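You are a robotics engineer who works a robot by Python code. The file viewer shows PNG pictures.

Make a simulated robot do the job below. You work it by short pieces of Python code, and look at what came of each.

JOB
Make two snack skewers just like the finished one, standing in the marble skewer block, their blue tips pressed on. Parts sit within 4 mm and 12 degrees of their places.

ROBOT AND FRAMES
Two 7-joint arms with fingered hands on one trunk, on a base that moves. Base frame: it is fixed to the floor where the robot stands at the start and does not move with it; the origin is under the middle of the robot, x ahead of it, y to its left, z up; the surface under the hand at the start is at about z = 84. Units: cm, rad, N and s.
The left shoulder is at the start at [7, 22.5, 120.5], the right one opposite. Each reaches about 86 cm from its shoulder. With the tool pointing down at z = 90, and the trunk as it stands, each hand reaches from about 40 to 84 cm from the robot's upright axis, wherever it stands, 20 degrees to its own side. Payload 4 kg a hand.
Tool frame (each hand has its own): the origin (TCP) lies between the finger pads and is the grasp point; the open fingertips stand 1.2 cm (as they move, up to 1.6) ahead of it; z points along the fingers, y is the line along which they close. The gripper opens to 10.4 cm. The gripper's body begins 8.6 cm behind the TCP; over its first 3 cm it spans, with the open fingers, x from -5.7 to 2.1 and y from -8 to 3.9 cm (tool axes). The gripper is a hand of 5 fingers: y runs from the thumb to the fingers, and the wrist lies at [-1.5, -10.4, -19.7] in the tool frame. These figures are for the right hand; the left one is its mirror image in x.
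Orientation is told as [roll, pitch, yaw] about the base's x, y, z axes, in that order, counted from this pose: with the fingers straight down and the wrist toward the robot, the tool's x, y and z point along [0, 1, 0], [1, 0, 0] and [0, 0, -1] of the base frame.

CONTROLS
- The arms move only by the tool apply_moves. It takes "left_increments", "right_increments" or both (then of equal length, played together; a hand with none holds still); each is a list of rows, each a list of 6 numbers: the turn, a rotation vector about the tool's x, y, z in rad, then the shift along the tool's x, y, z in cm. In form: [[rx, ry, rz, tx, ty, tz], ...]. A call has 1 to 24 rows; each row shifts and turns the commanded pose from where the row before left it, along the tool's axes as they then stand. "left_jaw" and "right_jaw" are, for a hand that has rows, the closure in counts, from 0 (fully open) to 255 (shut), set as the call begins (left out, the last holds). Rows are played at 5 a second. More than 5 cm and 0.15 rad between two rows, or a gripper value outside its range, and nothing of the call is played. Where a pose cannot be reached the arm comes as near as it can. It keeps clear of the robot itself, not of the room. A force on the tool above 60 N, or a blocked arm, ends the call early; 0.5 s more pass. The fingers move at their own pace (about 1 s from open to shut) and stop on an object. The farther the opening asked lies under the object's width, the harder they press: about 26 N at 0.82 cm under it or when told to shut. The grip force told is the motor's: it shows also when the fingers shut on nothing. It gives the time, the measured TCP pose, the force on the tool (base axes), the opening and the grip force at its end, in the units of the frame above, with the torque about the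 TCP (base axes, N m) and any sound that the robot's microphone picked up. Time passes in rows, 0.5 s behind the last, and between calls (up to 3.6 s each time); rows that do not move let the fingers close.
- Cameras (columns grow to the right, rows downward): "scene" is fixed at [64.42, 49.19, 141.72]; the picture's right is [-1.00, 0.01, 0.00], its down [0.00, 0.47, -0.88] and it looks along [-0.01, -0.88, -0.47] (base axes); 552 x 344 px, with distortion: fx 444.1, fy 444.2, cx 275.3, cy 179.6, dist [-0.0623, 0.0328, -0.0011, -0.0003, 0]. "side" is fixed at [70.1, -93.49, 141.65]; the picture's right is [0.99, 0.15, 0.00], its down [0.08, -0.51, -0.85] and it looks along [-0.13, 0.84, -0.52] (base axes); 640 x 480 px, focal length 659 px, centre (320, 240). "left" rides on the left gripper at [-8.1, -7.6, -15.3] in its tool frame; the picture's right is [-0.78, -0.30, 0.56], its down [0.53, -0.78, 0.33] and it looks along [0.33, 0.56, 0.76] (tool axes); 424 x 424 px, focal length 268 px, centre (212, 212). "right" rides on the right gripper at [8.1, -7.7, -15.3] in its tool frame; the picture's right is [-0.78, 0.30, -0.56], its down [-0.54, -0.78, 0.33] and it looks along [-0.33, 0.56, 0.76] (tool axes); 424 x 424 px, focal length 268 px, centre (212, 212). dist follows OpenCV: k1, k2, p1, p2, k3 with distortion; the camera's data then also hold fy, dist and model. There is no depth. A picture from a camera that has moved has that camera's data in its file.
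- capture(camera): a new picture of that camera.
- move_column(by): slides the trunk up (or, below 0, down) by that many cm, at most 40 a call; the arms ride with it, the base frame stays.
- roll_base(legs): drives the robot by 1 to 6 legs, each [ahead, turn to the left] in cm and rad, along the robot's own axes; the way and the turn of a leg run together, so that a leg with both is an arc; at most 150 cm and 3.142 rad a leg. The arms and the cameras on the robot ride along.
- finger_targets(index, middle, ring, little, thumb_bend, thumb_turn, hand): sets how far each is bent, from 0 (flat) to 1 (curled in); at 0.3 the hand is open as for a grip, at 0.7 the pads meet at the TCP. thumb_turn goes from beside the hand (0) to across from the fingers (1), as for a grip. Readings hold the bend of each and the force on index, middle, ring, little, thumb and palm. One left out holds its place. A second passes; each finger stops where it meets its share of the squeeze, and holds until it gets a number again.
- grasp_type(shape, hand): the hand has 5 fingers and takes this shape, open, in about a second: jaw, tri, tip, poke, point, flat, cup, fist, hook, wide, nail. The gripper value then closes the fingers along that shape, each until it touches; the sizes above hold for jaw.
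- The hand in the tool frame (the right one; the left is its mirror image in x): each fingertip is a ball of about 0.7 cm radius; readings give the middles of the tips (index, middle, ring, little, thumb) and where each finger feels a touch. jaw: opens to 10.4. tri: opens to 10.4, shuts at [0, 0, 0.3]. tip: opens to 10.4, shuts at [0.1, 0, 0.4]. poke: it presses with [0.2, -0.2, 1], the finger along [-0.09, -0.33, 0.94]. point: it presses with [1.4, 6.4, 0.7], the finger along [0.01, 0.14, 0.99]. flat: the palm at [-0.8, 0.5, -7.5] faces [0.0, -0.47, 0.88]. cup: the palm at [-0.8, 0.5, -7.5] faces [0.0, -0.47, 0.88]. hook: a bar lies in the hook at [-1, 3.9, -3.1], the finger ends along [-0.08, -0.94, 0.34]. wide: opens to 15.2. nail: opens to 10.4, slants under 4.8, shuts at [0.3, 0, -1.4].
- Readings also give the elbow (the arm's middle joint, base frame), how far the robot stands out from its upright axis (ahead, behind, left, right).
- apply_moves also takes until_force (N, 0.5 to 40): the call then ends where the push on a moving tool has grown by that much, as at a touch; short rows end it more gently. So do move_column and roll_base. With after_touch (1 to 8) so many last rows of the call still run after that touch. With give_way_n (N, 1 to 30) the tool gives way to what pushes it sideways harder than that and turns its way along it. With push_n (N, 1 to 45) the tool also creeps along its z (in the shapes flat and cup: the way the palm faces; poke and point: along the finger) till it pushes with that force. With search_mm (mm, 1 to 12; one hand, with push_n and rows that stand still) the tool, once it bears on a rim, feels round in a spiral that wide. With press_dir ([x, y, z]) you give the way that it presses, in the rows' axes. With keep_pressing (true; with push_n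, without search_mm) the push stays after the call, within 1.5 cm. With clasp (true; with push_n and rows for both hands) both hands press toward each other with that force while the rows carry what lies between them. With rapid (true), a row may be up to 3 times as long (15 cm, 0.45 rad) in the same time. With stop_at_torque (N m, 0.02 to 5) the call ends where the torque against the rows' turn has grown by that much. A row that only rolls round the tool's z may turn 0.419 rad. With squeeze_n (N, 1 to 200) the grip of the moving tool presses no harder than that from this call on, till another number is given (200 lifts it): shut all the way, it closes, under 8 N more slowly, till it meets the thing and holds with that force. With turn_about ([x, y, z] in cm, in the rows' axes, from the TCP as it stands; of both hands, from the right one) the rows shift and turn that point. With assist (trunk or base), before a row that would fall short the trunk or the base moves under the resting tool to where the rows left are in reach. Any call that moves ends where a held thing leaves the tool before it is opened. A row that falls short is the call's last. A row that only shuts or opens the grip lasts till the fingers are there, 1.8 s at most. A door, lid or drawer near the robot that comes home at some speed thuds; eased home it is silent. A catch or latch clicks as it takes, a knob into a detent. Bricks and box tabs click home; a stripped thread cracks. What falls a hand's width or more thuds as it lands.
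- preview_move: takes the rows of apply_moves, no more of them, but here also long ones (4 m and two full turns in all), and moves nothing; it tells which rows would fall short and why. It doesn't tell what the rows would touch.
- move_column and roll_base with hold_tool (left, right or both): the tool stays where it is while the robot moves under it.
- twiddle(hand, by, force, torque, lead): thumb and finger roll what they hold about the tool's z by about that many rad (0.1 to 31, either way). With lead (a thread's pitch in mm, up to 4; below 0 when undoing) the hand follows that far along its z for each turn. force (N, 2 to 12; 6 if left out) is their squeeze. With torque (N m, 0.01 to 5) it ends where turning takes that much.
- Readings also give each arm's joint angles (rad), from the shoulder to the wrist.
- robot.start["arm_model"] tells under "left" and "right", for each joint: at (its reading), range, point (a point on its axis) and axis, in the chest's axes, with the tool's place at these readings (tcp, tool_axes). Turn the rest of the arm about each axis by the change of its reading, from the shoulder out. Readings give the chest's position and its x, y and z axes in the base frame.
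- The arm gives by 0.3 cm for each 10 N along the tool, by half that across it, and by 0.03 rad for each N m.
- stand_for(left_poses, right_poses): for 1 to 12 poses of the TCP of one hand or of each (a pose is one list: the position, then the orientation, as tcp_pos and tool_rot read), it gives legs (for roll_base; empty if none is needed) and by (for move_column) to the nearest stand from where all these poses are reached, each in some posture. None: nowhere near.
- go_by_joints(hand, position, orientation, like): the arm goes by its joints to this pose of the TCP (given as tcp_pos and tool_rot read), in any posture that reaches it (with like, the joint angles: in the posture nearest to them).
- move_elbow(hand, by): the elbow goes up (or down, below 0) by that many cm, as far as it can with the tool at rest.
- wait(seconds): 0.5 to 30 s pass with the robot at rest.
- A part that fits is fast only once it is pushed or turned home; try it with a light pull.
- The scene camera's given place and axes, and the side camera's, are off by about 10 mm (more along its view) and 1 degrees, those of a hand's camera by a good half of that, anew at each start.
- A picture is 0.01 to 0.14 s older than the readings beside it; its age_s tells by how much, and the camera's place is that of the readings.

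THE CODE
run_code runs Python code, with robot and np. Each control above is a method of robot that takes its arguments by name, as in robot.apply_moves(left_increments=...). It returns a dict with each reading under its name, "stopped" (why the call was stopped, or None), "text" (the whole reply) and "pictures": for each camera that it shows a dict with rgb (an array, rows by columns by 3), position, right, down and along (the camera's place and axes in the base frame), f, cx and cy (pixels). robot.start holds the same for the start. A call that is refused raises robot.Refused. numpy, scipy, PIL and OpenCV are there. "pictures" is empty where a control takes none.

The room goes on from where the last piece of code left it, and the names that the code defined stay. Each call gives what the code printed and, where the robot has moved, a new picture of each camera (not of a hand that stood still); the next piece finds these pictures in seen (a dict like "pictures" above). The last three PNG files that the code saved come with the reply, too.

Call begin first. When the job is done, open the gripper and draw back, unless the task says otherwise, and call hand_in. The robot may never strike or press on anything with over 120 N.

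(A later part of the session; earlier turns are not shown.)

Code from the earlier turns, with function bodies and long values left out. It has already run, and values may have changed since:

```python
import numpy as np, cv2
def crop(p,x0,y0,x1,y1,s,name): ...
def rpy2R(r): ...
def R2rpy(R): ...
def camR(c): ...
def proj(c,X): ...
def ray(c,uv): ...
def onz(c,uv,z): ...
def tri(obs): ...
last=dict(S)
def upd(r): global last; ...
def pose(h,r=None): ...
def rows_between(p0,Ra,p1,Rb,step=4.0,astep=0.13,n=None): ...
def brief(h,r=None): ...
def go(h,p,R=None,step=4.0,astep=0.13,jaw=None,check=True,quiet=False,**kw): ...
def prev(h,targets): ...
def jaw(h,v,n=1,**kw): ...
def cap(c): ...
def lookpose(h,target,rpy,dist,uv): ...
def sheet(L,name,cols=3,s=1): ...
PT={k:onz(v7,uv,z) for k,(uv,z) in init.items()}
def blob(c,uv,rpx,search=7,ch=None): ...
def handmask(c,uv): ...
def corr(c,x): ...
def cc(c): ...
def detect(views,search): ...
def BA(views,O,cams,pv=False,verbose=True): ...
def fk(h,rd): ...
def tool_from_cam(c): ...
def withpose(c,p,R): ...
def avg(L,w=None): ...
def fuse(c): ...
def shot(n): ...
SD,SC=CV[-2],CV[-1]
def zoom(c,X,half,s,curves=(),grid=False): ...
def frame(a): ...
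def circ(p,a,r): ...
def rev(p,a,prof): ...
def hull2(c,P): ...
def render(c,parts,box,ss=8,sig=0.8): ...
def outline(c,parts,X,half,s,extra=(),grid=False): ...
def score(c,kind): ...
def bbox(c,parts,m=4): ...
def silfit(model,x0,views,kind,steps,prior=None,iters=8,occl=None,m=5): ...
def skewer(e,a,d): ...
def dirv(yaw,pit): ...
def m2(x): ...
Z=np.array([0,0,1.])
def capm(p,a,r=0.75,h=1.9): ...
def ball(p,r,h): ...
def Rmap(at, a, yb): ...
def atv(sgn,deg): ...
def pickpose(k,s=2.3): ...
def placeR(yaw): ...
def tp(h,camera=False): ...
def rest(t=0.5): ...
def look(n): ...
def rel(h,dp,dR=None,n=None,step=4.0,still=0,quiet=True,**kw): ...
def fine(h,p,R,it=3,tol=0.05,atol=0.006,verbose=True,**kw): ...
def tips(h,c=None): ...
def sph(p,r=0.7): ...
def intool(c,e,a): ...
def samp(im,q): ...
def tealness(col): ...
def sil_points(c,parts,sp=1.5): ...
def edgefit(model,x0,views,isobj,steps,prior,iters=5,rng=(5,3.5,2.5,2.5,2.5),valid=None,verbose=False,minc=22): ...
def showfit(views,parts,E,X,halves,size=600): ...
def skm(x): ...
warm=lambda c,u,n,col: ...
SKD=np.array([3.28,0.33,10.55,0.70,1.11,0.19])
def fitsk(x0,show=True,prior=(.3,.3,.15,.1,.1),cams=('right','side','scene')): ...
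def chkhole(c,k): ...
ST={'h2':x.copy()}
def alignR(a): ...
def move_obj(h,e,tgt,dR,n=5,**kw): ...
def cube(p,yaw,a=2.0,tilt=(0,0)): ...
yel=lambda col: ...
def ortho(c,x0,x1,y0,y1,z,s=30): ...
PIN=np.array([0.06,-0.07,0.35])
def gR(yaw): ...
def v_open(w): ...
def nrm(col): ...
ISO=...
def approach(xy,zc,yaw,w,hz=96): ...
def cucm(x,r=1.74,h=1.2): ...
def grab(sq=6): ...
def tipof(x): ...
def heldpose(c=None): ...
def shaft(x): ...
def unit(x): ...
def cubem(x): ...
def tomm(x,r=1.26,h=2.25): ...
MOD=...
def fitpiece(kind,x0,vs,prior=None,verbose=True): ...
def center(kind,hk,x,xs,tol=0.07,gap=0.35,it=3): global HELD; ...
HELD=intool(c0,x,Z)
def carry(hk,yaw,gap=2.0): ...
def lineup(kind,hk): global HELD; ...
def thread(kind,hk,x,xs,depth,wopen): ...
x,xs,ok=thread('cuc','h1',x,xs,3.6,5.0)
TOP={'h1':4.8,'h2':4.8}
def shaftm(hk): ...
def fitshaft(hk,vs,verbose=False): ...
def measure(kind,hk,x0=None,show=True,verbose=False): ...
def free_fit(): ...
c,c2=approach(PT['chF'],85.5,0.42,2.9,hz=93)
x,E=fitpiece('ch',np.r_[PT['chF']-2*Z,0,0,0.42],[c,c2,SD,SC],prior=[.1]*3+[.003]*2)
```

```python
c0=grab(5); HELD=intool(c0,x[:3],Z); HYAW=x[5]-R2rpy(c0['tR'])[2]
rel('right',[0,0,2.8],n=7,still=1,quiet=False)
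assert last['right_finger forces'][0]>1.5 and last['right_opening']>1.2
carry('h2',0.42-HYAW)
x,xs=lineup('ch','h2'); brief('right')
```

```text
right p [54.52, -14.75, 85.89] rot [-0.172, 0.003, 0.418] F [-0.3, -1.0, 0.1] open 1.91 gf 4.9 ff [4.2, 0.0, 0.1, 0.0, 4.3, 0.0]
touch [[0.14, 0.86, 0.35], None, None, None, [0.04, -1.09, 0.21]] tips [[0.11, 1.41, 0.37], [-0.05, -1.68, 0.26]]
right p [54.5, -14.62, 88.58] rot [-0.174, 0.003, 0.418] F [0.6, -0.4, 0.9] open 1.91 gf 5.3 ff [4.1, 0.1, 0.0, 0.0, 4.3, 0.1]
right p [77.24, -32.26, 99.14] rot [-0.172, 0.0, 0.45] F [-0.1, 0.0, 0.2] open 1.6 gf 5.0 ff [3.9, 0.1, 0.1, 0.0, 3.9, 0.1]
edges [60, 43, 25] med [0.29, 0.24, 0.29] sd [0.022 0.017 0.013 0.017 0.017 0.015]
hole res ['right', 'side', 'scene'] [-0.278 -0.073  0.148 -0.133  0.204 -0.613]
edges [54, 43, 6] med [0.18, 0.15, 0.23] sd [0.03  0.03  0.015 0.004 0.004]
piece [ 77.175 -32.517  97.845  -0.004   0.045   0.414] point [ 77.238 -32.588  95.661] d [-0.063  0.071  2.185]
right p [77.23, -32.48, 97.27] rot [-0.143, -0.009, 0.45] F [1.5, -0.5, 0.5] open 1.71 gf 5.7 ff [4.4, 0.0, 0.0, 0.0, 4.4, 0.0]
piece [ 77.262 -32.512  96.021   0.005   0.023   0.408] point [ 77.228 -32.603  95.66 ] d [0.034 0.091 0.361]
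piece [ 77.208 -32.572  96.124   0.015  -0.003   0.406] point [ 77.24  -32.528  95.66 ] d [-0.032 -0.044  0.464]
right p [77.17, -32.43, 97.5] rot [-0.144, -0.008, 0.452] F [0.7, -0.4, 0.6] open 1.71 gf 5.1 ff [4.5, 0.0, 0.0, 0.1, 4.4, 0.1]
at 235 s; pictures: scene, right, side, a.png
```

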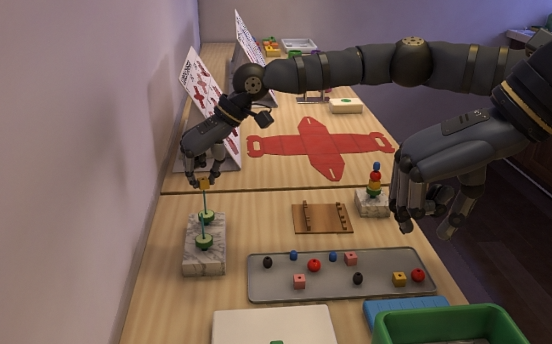

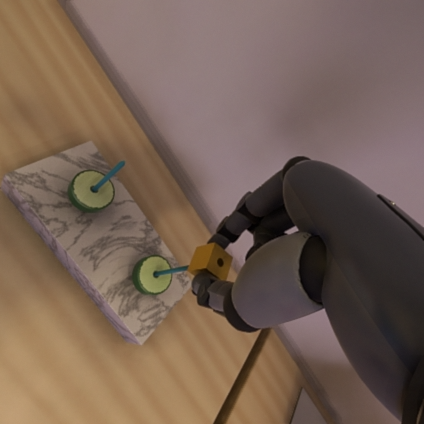

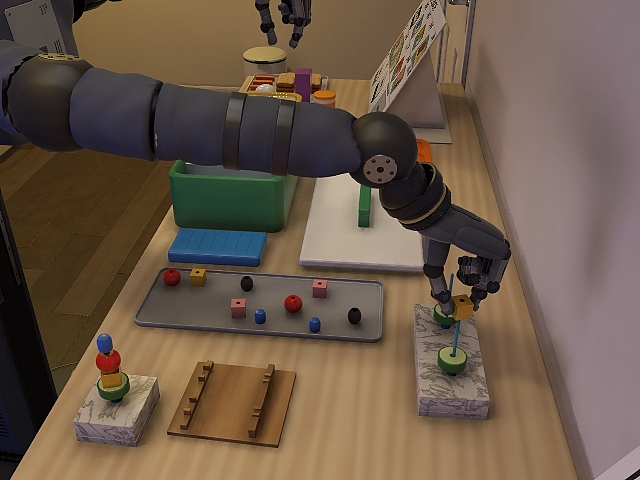

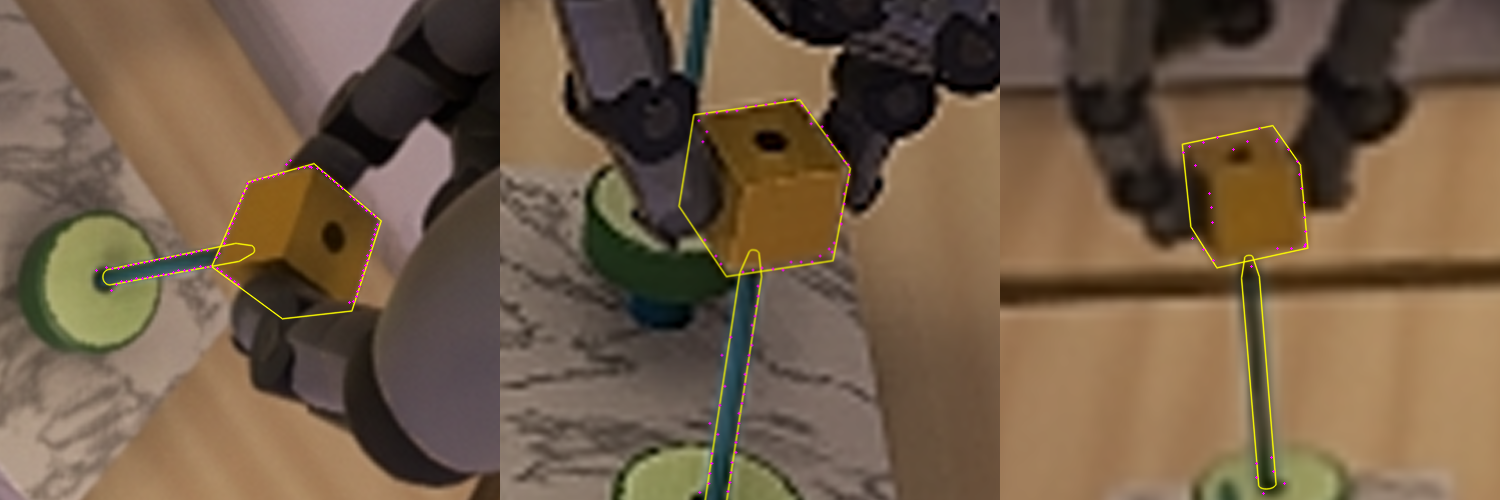

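```python
x,xs,ok=thread('ch','h2',x,xs,4.5,3.8)
if ok:
    TOP['h2']=6.8
    vs=[look(n) for n in('right','side','scene')]
    xx,E=edgefit(cubem,np.r_[ST['h2'][:2],89.85,0,0,0.42],vs,ISO['ch'],[.03]*3+[.01]*3,[.1,.1,.3,.01,.01,.3],verbose=True); print(xx)
```

```text
right p [77.38, -32.6, 96.24] rot [-0.143, -0.01, 0.45] F [0.5, 0.5, 0.6] open 1.71 gf 5.2 ff [4.4, 0.0, 0.1, 0.0, 4.4, 0.1]
piece [ 77.303 -32.604  94.901   0.008   0.009   0.414] point [ 77.266 -32.448  95.659] d [ 0.036 -0.156 -0.758]
right p [77.31, -32.33, 92.43] rot [-0.143, -0.01, 0.45] F [-0.3, 0.0, 0.0] open 1.71 gf 4.5 ff [4.4, 0.3, 0.0, 0.1, 4.3, 0.0]
piece [ 77.22  -32.481  91.093   0.016  -0.002   0.411] point [ 77.18  -32.448  95.662] d [ 0.04  -0.033 -4.569]
right p [77.34, -32.3, 92.43] rot [-0.143, -0.01, 0.451] F [0.3, 0.0, 0.2] open 3.88 gf 0.0 ff [0.1, 0.0, 0.0, 0.0, 0.0, 0.0]
right p [77.34, -32.48, 100.2] rot [-0.144, -0.011, 0.45] F [0.2, -1.3, -1.0] open 3.88 gf 0.1 ff [0.0, 0.0, 0.0, 0.1, 0.0, 0.0]
edges [44, 47, 24] med [0.21, 0.2, 0.28] sd [0.015 0.014 0.018 0.009 0.009 0.016]
[ 77.295 -32.649  89.891  -0.006   0.002   0.472]
at 246 s; pictures: scene, right, side, a.png, b.png
```

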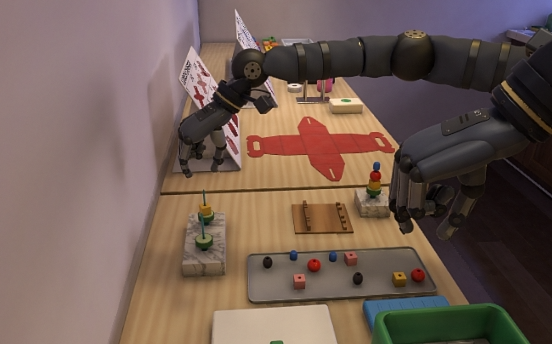

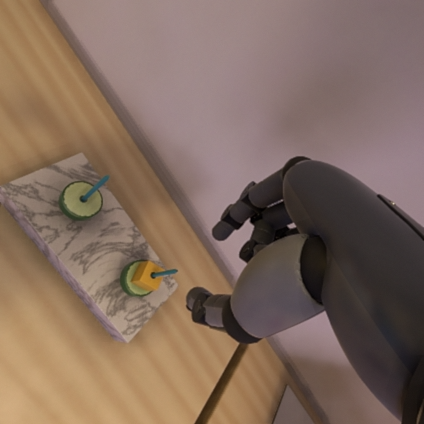

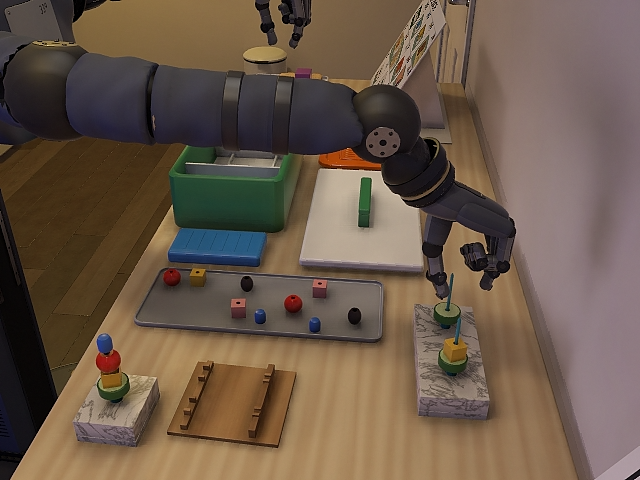

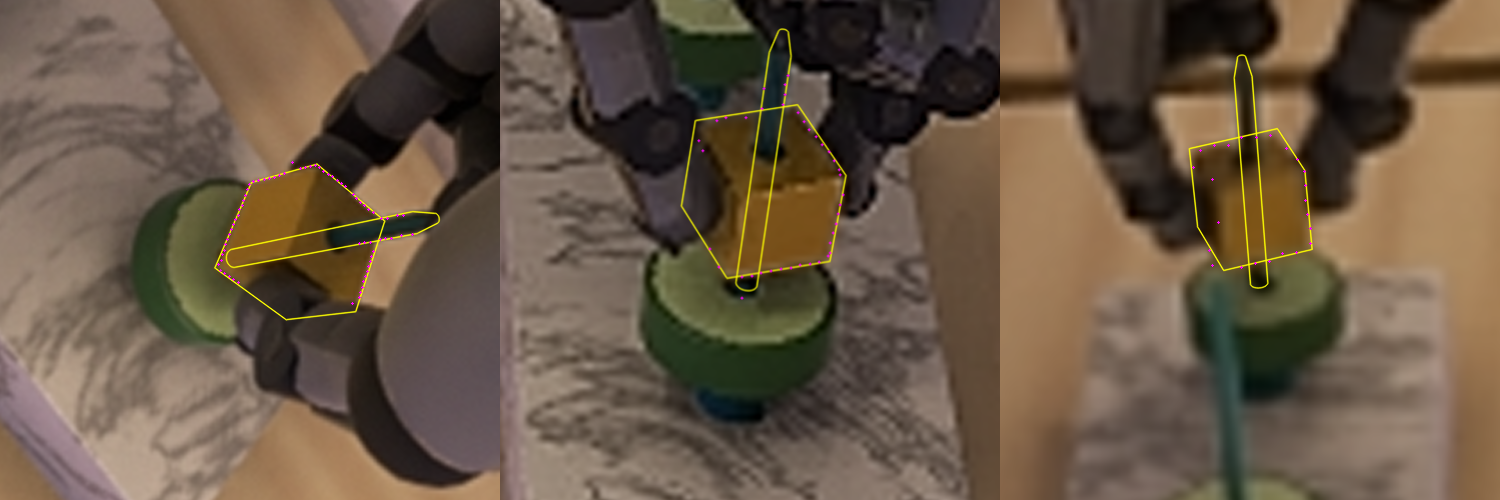

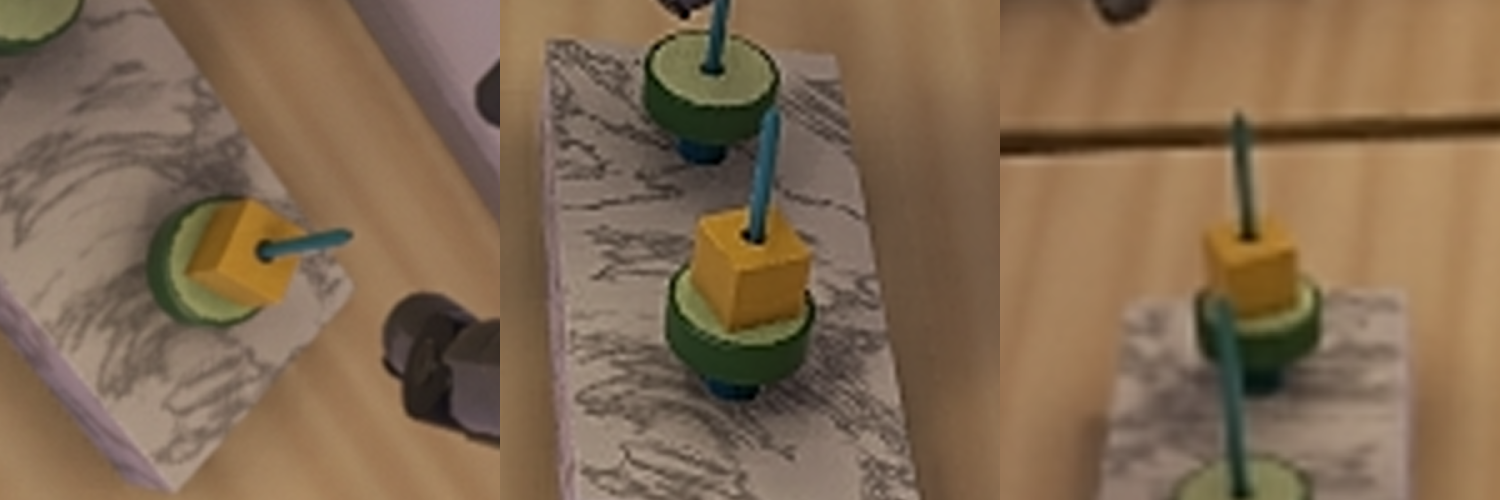

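```python
free_fit()
go('right',[62,-24,99],step=3.5,quiet=True)
R=gR(1.636); p=np.r_[PT['chN'][:2],85.5]-R@PIN
print(prev('right',[([p[0],p[1],92],R),(p,R)]).split('\n')[0][:200])
jaw('right',v_open(2.9))
go('right',[p[0],p[1],92],R,step=3,astep=0.1); print(last['right_elbow'],last['right_joint angles'])
```

```text
edges [51, 44, 23] med [0.12, 0.15, 0.33] sd [0.03  0.028 0.014 0.004 0.003]
h1 [ 76.586 -23.643  85.113  -0.      0.   ] [ 76.584 -23.643  95.663]
edges [30, 27, 0] med [0.22, 0.15, 0.0] sd [0.037 0.037 0.015 0.004 0.004]
h2 [ 77.226 -32.558  85.112   0.008  -0.011] [ 77.307 -32.673  95.661]
every row is in reach
right p [39.67, -15.84, 92.09] rot [-0.168, -0.001, 1.635] F [0.1, -0.4, 0.7] open 3.0 gf 0.2 ff [0.0, 0.0, 0.0, 0.0, 0.0, 0.0]
[23.23, -51.15, 122.37] [1.717, 1.108, -2.072, 2.187, 1.752, -0.621, -0.82]
at 252 s; pictures: scene, right, side
```

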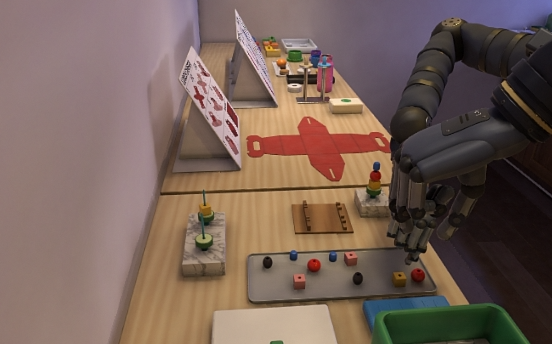

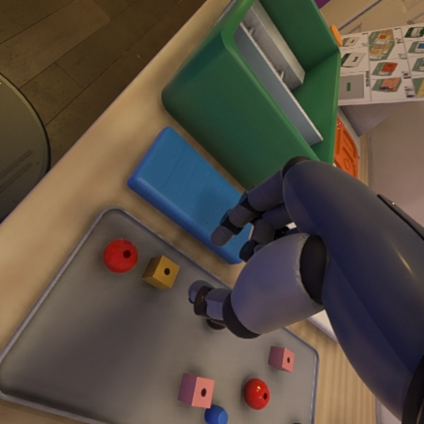

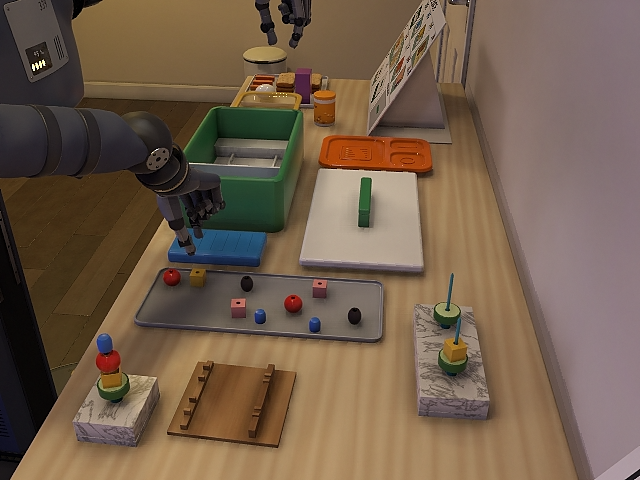

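```python
c,c2=approach(PT['chN'],85.65,1.636,2.7,hz=92)
x,E=fitpiece('ch',np.r_[PT['chN']-2*Z,0,0,0.066],[c,c2,SD,SC],prior=[.1]*3+[.003]*2); print(x)
c0=grab(5); HELD=intool(c0,x[:3],Z); HYAW=x[5]-R2rpy(c0['tR'])[2]+np.pi/2; print(HYAW)
rel('right',[0,0,2.8],n=7,still=1,quiet=False)
c1=look('right')
sheet([zoom(c0,[212,262],50,5),zoom(c1,[212,262],50,5),zoom(look('side'),PT['chN']+2*Z,50,5)],'a.png',3)
```

```text
every row is in reach
fine err [ 0.035 -0.043  0.008] 0.0064 it 2
right p [39.71, -15.92, 85.86] rot [-0.177, -0.003, 1.635] F [1.1, 1.2, 0.3] open 2.92 gf 0.1 ff [0.0, 0.0, 0.0, 0.0, 0.1, 0.0]
fine err [-0.001  0.009  0.066] 0.0055 it 0
tips [[ 39.543 -13.81   85.581]
 [ 39.874 -18.107  85.653]] mid [ 0.044 -0.031 -0.033]
edges [15, 23, 33, 34] med [0.31, 0.09, 0.22, 0.3] sd [0.014 0.013 0.021 0.003 0.003 0.018]
hole res ['right', 'right', 'side', 'scene'] [-0.293 -0.012  0.247  0.08   0.061 -0.106  0.08   0.469]
[ 39.676 -15.859  84.38    0.     -0.      0.082]
right p [39.7, -15.92, 85.91] rot [-0.177, -0.003, 1.635] F [1.0, -0.7, 1.4] open 1.44 gf 5.0 ff [5.0, 0.0, 0.0, 0.0, 4.9, 0.1]
touch [[-0.05, 0.98, 0.44], None, None, None, [-0.07, -1.14, 0.29]] tips [[-0.03, 1.4, 0.38], [-0.03, -1.64, 0.27]]
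0.018531775420988605
right p [39.66, -15.85, 88.82] rot [-0.177, -0.002, 1.635] F [-0.3, 0.7, -1.0] open 1.47 gf 5.1 ff [4.8, 0.0, 0.1, 0.0, 4.9, 0.0]
at 261 s; pictures: scene, right, side, a.png
```

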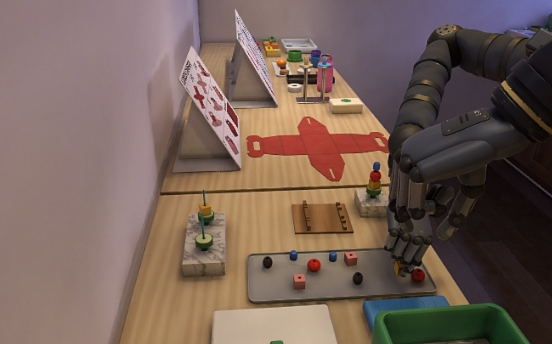

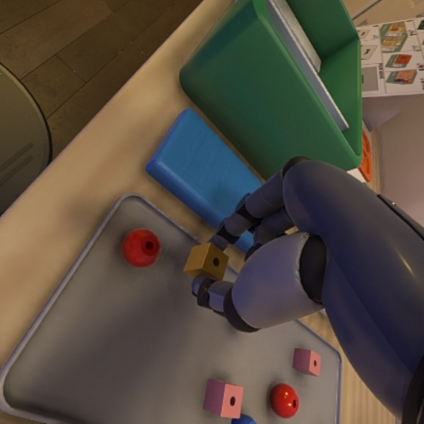

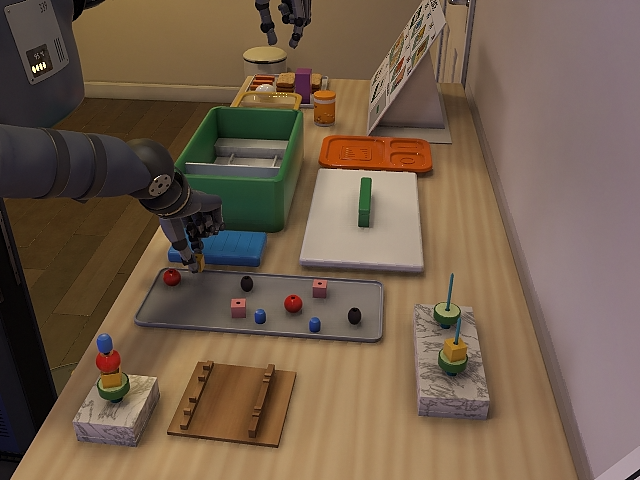

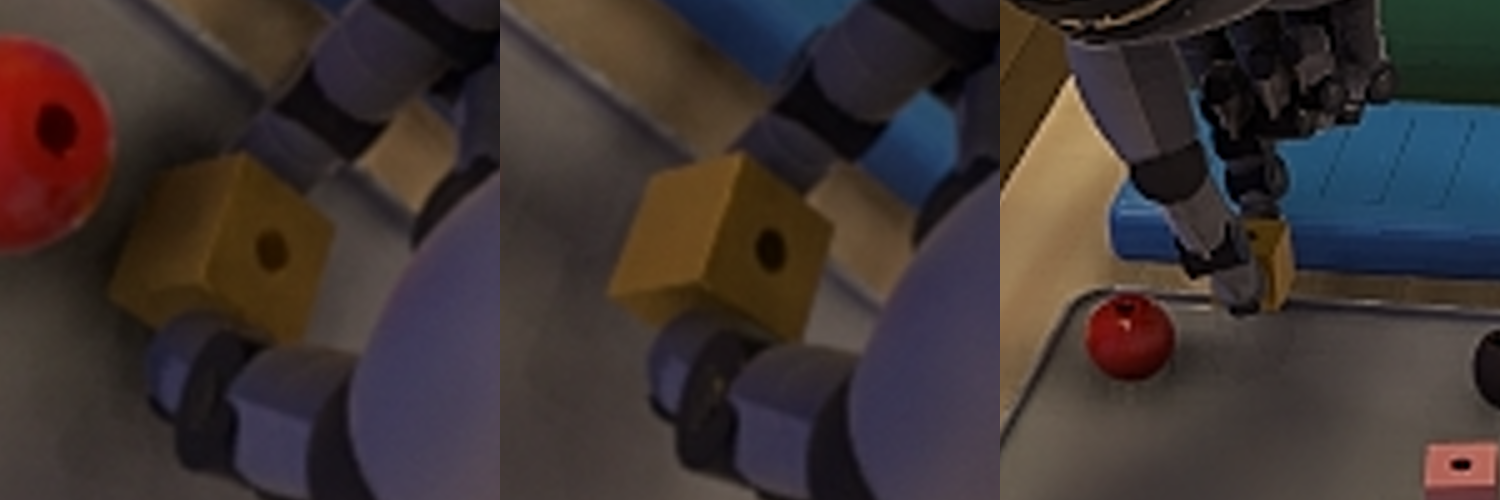

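```python
carry('h1',0.42-HYAW)
x,xs=lineup('ch','h1'); brief('right')
```

```text
right p [76.46, -23.77, 99.33] rot [-0.173, -0.008, 0.401] F [-0.4, -0.6, -0.3] open 1.47 gf 5.2 ff [4.7, 0.0, 0.1, 0.0, 4.6, 0.0]
edges [69, 39, 30] med [0.3, 0.17, 0.33] sd [0.021 0.017 0.014 0.016 0.016 0.014]
hole res ['right', 'side', 'scene'] [-0.445 -0.241  0.101 -0.351  0.12  -0.04 ]
edges [53, 52, 24] med [0.19, 0.15, 0.23] sd [0.029 0.03  0.015 0.004 0.004]
piece [ 76.435 -23.723  97.726  -0.008   0.048   0.36 ] point [ 76.59  -23.555  95.662] d [-0.155 -0.168  2.064]
right p [76.68, -23.62, 97.64] rot [-0.143, -0.016, 0.399] F [0.3, 1.0, -0.1] open 1.47 gf 5.0 ff [4.7, 0.0, 0.0, 0.0, 4.7, 0.0]
piece [ 76.537 -23.592  96.113   0.01    0.045   0.36 ] point [ 76.584 -23.604  95.663] d [-0.047  0.012  0.45 ]
right p [76.68, -23.62, 97.64] rot [-0.143, -0.016, 0.399] F [0.3, 1.0, -0.1] open 1.47 gf 5.0 ff [4.7, 0.0, 0.0, 0.0, 4.7, 0.0]
at 270 s; pictures: scene, right, side, a.png
```

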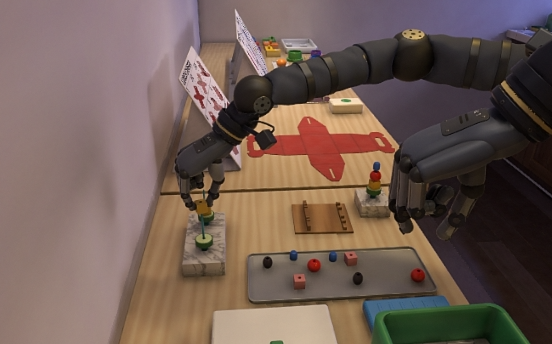

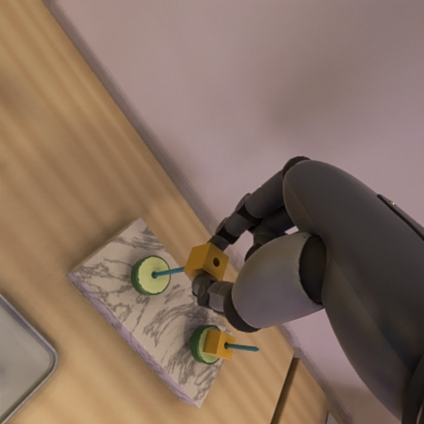

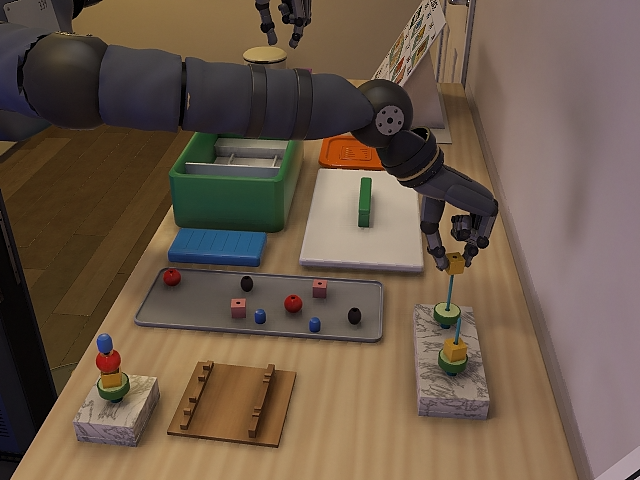

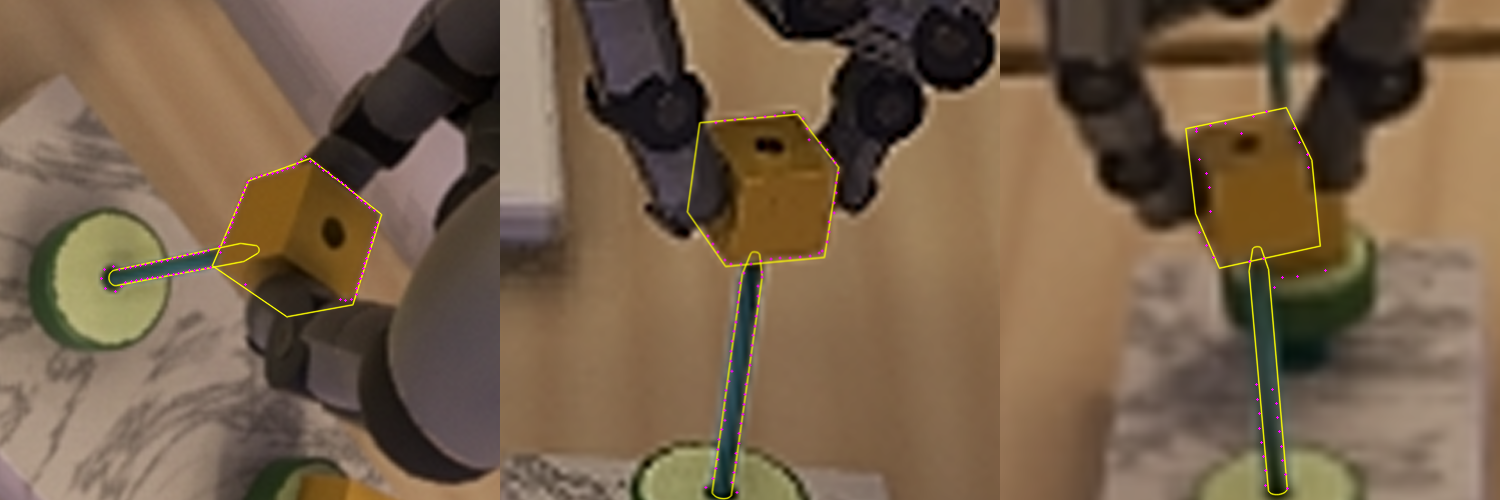

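```python
x,xs,ok=thread('ch','h1',x,xs,4.3,3.8)
assert ok
TOP['h1']=6.8
vs=[look(n) for n in('right','side','scene')]
xx,E=edgefit(cubem,np.r_[ST['h1'][:2],89.85,0,0,0.42],vs,ISO['ch'],[.03]*3+[.01]*3,[.1,.1,.3,.01,.01,.3],verbose=True); print(xx)
free_fit()
go('right',[66,-22,100],step=3.5,quiet=True)
c,c2=approach([55.23,-20.22],85.55,0.1,3.4,hz=93)
xt,E=edgefit(lambda x:tomm(list(x[:3])+[0,0],x[3],min(x[4],2*x[3]-0.01)),[55.23,-20.22,84.45,1.26,2.25],[c,c2,SD,SC],ISO['tom'],[.03]*5,[.2]*3+[.1,.05],verbose=True); print(xt)
sheet(showfit([c,c2,look('side')],tomm(list(xt[:3])+[0,0],xt[3],xt[4]),[e for e in E if e[0]<2],xt[:3]+Z,[60,60,40],500),'a.png',3)
```

```text
right p [76.68, -23.62, 96.58] rot [-0.143, -0.016, 0.399] F [0.0, 0.5, -0.2] open 1.55 gf 5.0 ff [5.1, 0.1, 0.1, 0.0, 5.0, 0.0]
piece [ 76.559 -23.478  94.952  -0.027   0.009   0.345] point [ 76.596 -23.445  95.661] d [-0.037 -0.033 -0.709]
right p [76.81, -23.71, 92.76] rot [-0.145, -0.015, 0.399] F [-1.3, 0.1, 0.0] open 1.54 gf 4.8 ff [5.3, 0.0, 0.0, 0.0, 5.4, 0.0]
piece [ 76.66  -23.651  91.329  -0.021   0.019   0.415] point [ 76.569 -23.625  95.665] d [ 0.092 -0.026 -4.336]
right p [76.8, -23.71, 92.79] rot [-0.145, -0.015, 0.399] F [0.1, 0.3, -0.3] open 3.81 gf 0.1 ff [0.0, 0.1, 0.0, 0.0, 0.0, 0.0]
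right p [76.71, -23.58, 100.13] rot [-0.145, -0.015, 0.399] F [0.7, -0.5, 0.1] open 3.81 gf 0.0 ff [0.0, 0.1, 0.1, 0.0, 0.0, 0.0]
edges [47, 41, 28] med [0.28, 0.28, 0.36] sd [0.016 0.014 0.02  0.009 0.009 0.016]
[ 76.615 -23.653  89.83   -0.005   0.002   0.431]
edges [33, 34, 3] med [0.21, 0.1, 0.15] sd [0.036 0.037 0.015 0.004 0.004]
h1 [ 76.583 -23.641  85.113  -0.001   0.001] [ 76.571 -23.626  95.663]
edges [36, 27, 0] med [0.23, 0.16, 0.0] sd [0.035 0.038 0.015 0.004 0.005]
h2 [ 77.222 -32.557  85.112   0.007  -0.018] [ 77.296 -32.751  95.66 ]
every row is in reach
fine err [-0.059  0.032  0.023] 0.0053 it 2
right p [55.34, -20.23, 86.07] rot [-0.168, -0.002, 0.103] F [1.2, 0.5, 0.7] open 3.36 gf 0.1 ff [0.1, 0.0, 0.0, 0.0, 0.0, 0.0]
fine err [-0.006 -0.005  0.031] 0.0052 it 1
tips [[ 57.682 -20.038  85.501]
 [ 52.904 -20.494  85.516]] mid [ 0.063 -0.046 -0.042]
edges [71, 70, 38, 28] med [0.18, 0.18, 0.16, 0.11] sd [0.01  0.011 0.029 0.004 0.049]
[ 55.236 -20.197  84.429   1.292   2.251]
at 288 s; pictures: scene, right, side, b.png, a.png
```

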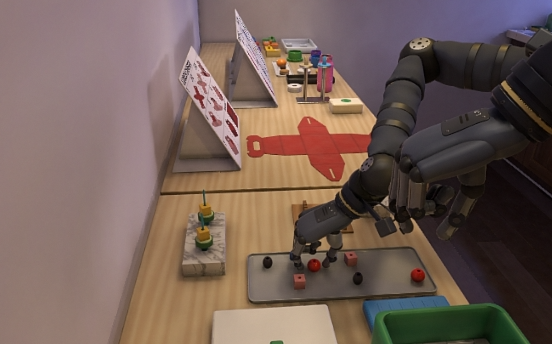

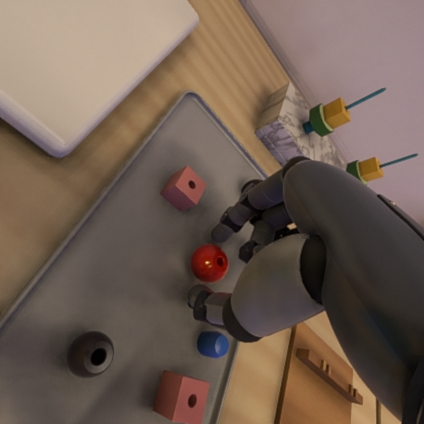

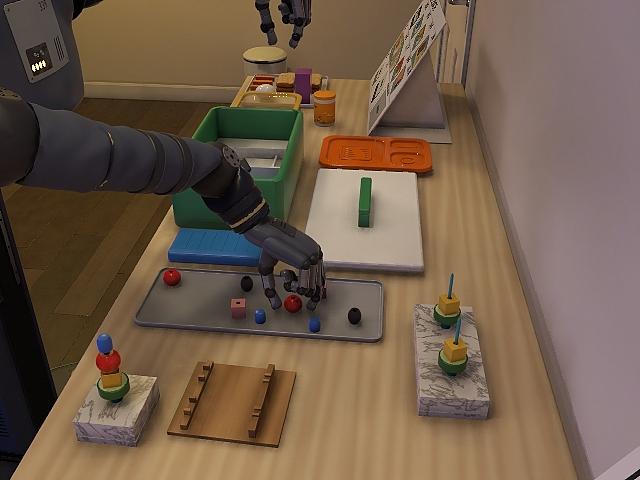

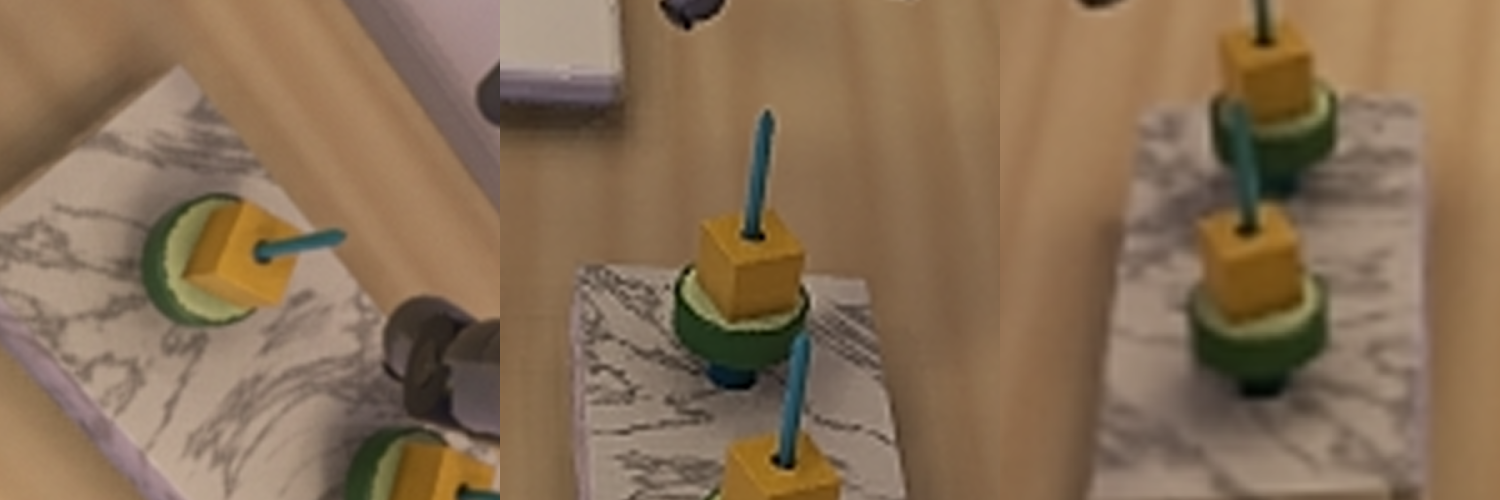

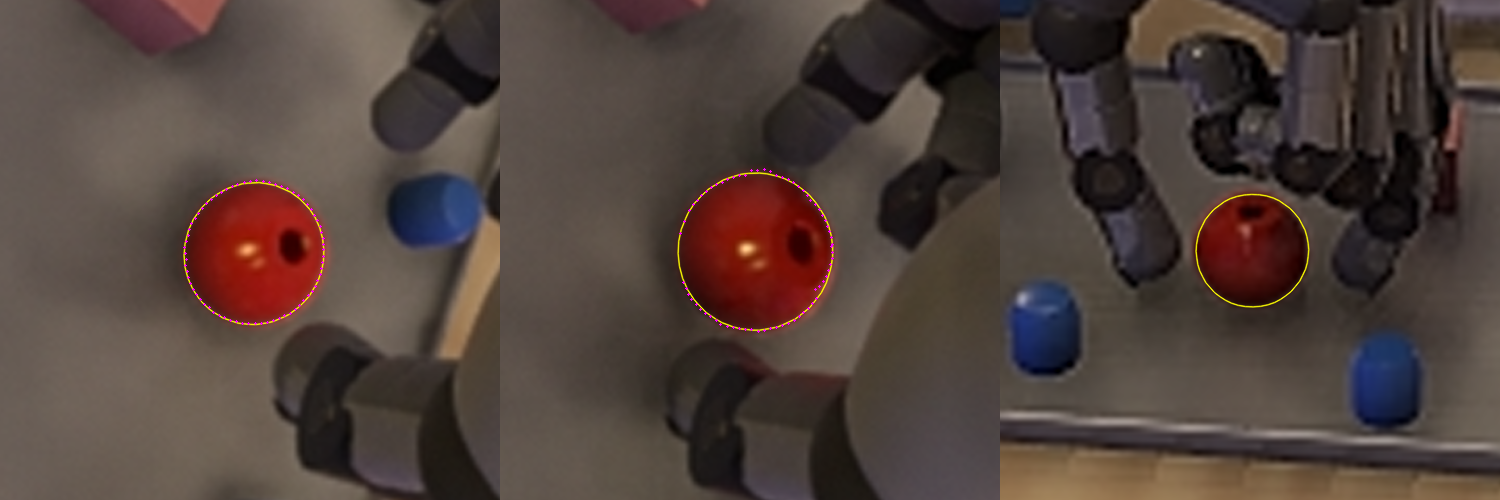

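```python
MOD['tom']=(lambda x:tomm(x,1.29,2.25),2.25)
c0=grab(5); HELD=intool(c0,xt[:3],Z)
rel('right',[0,0,2.8],n=7,still=1,quiet=False)
c1=look('right'); sheet([zoom(c2,[212,262],50,5),zoom(c0,[212,262],50,5),zoom(c1,[212,262],50,5)],'b.png',3)
assert last['right_finger forces'][0]>1.5 and last['right_opening']>1.6
carry('h2',0.1)
x,xs,vs=measure('tom','h2',verbose=True)
```

```text
right p [55.26, -20.18, 85.95] rot [-0.168, -0.004, 0.103] F [-0.1, 0.8, -0.1] open 1.73 gf 4.7 ff [6.6, 0.1, 0.1, 0.0, 6.6, 0.1]
touch [[0.16, 1.16, 0.39], None, None, None, [-0.14, -1.38, 0.36]] tips [[0.02, 1.67, 0.35], [-0.08, -1.98, 0.35]]
right p [55.22, -20.31, 88.73] rot [-0.168, -0.004, 0.103] F [-0.3, 0.6, -1.0] open 1.73 gf 5.7 ff [6.7, 0.1, 0.0, 0.1, 6.6, 0.1]
right p [77.32, -32.69, 99.08] rot [-0.169, -0.01, 0.104] F [0.6, 0.2, -0.3] open 1.7 gf 5.1 ff [6.2, 0.0, 0.0, 0.1, 6.1, 0.1]
edges [68, 49, 27] med [0.22, 0.27, 0.42] sd [0.058 0.055 0.012 0.05  0.049]
hole res ['right', 'side', 'scene'] [ 0.155 -0.086 -0.092 -0.093  0.137  0.468]
edges [33, 27, 0] med [0.22, 0.12, 0.0] sd [0.035 0.037 0.015 0.004 0.005]
piece [ 77.29  -32.525  97.733  -0.039  -0.016] point [ 77.313 -32.534  95.659] d [-0.023  0.009  2.073]
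at 299 s; pictures: scene, right, side, b.png, a.png
```

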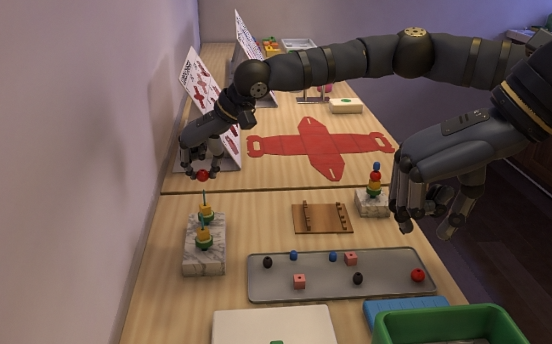

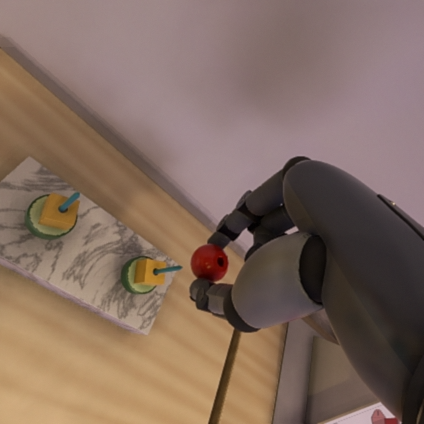

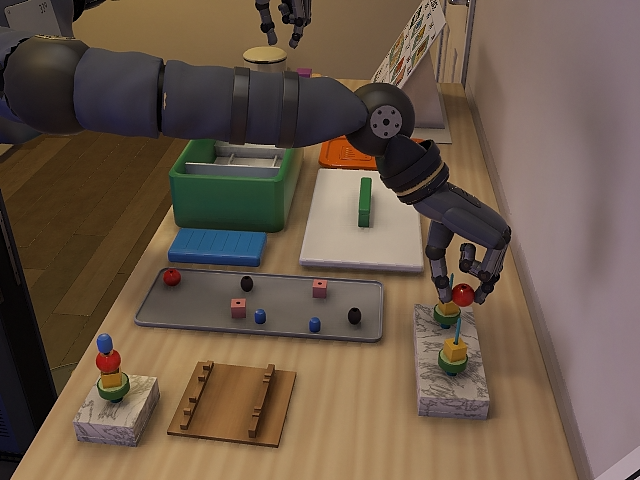

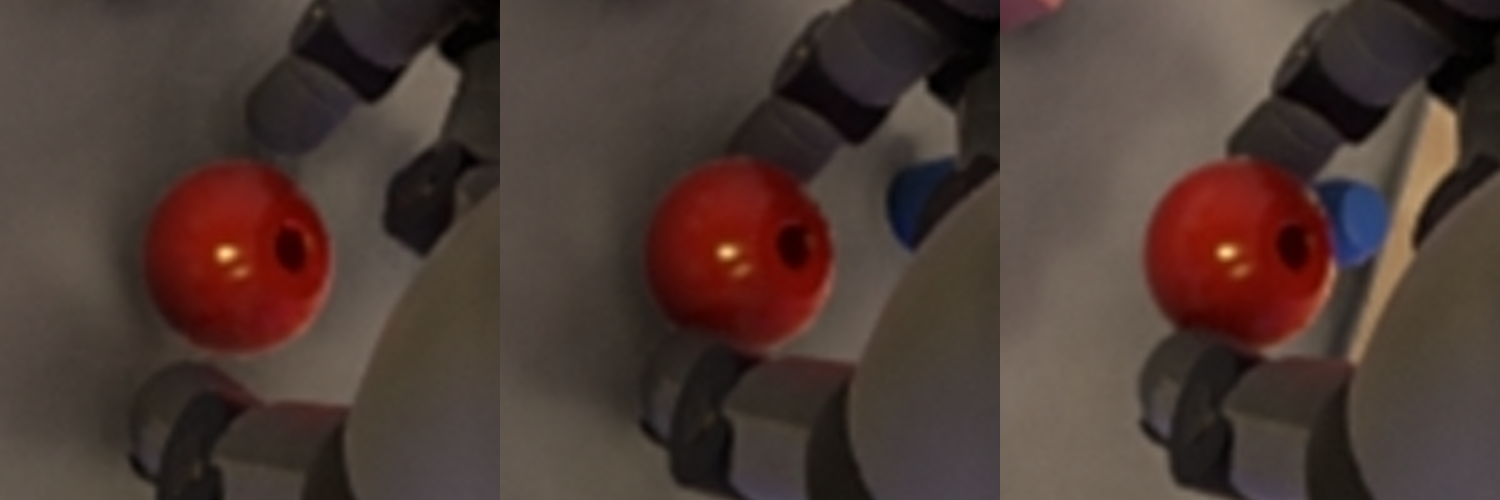

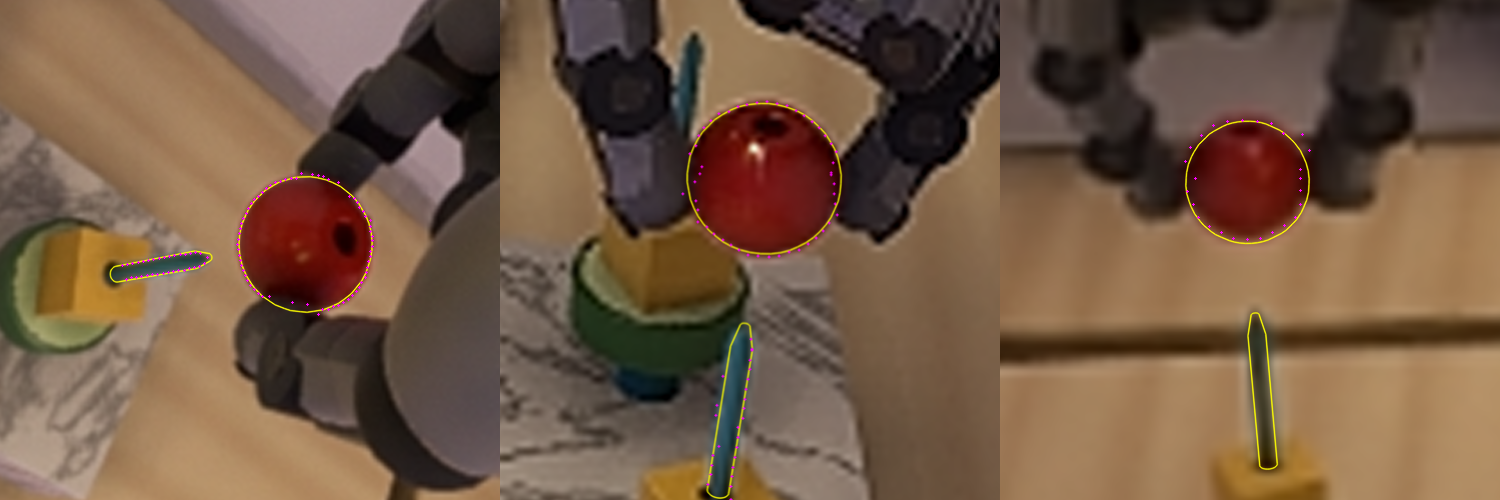

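```python
x,xs=lineup('tom','h2')
d=x[:3]-tipof(xs); assert np.hypot(d[0],d[1])<0.1
x,xs,ok=thread('tom','h2',x,xs,3.55,4.2)
```

```text
edges [66, 49, 27] med [0.22, 0.29, 0.42] sd [0.058 0.056 0.012 0.05  0.049]
hole res ['right', 'side', 'scene'] [ 0.142 -0.101 -0.098 -0.108  0.135  0.47 ]
edges [33, 28, 0] med [0.22, 0.13, 0.0] sd [0.035 0.037 0.015 0.004 0.005]
piece [ 77.287 -32.529  97.732  -0.037  -0.014] point [ 77.315 -32.535  95.658] d [-0.028  0.007  2.074]
right p [77.46, -32.75, 97.54] rot [-0.175, 0.016, 0.104] F [-0.3, 0.9, -0.8] open 1.7 gf 5.5 ff [6.2, 0.0, 0.0, 0.0, 6.1, 0.0]
piece [ 77.349 -32.635  96.217  -0.023  -0.008] point [ 77.305 -32.643  95.661] d [0.044 0.008 0.556]
piece [ 77.348 -32.588  96.041  -0.014  -0.009] point [ 77.311 -32.617  95.662] d [0.037 0.03  0.38 ]
right p [77.39, -32.66, 96.18] rot [-0.175, 0.016, 0.104] F [0.7, 0.1, 0.5] open 1.81 gf 5.2 ff [6.6, 0.1, 0.0, 0.0, 6.6, 0.0]
piece [ 77.383 -32.648  94.824  -0.008  -0.005] point [ 77.338 -32.564  95.661] d [ 0.045 -0.084 -0.837]
right p [77.36, -32.77, 93.45] rot [-0.175, 0.016, 0.104] F [0.8, -0.3, -0.6] open 1.86 gf 5.0 ff [6.6, 0.0, 0.0, 0.1, 6.7, 0.1]
piece [ 77.196 -32.659  92.179   0.054  -0.005] point [ 77.292 -32.738  95.66 ] d [-0.096  0.079 -3.481]
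right p [77.34, -32.77, 93.47] rot [-0.175, 0.016, 0.104] F [-0.4, 0.6, 0.2] open 4.21 gf 0.1 ff [0.0, 0.1, 0.0, 0.1, 0.1, 0.0]
right p [77.39, -32.74, 99.89] rot [-0.175, 0.016, 0.104] F [-0.2, 0.5, 0.2] open 4.21 gf 0.0 ff [0.0, 0.0, 0.0, 0.0, 0.1, 0.1]
at 312 s; pictures: scene, right, side, a.png, b.png
```

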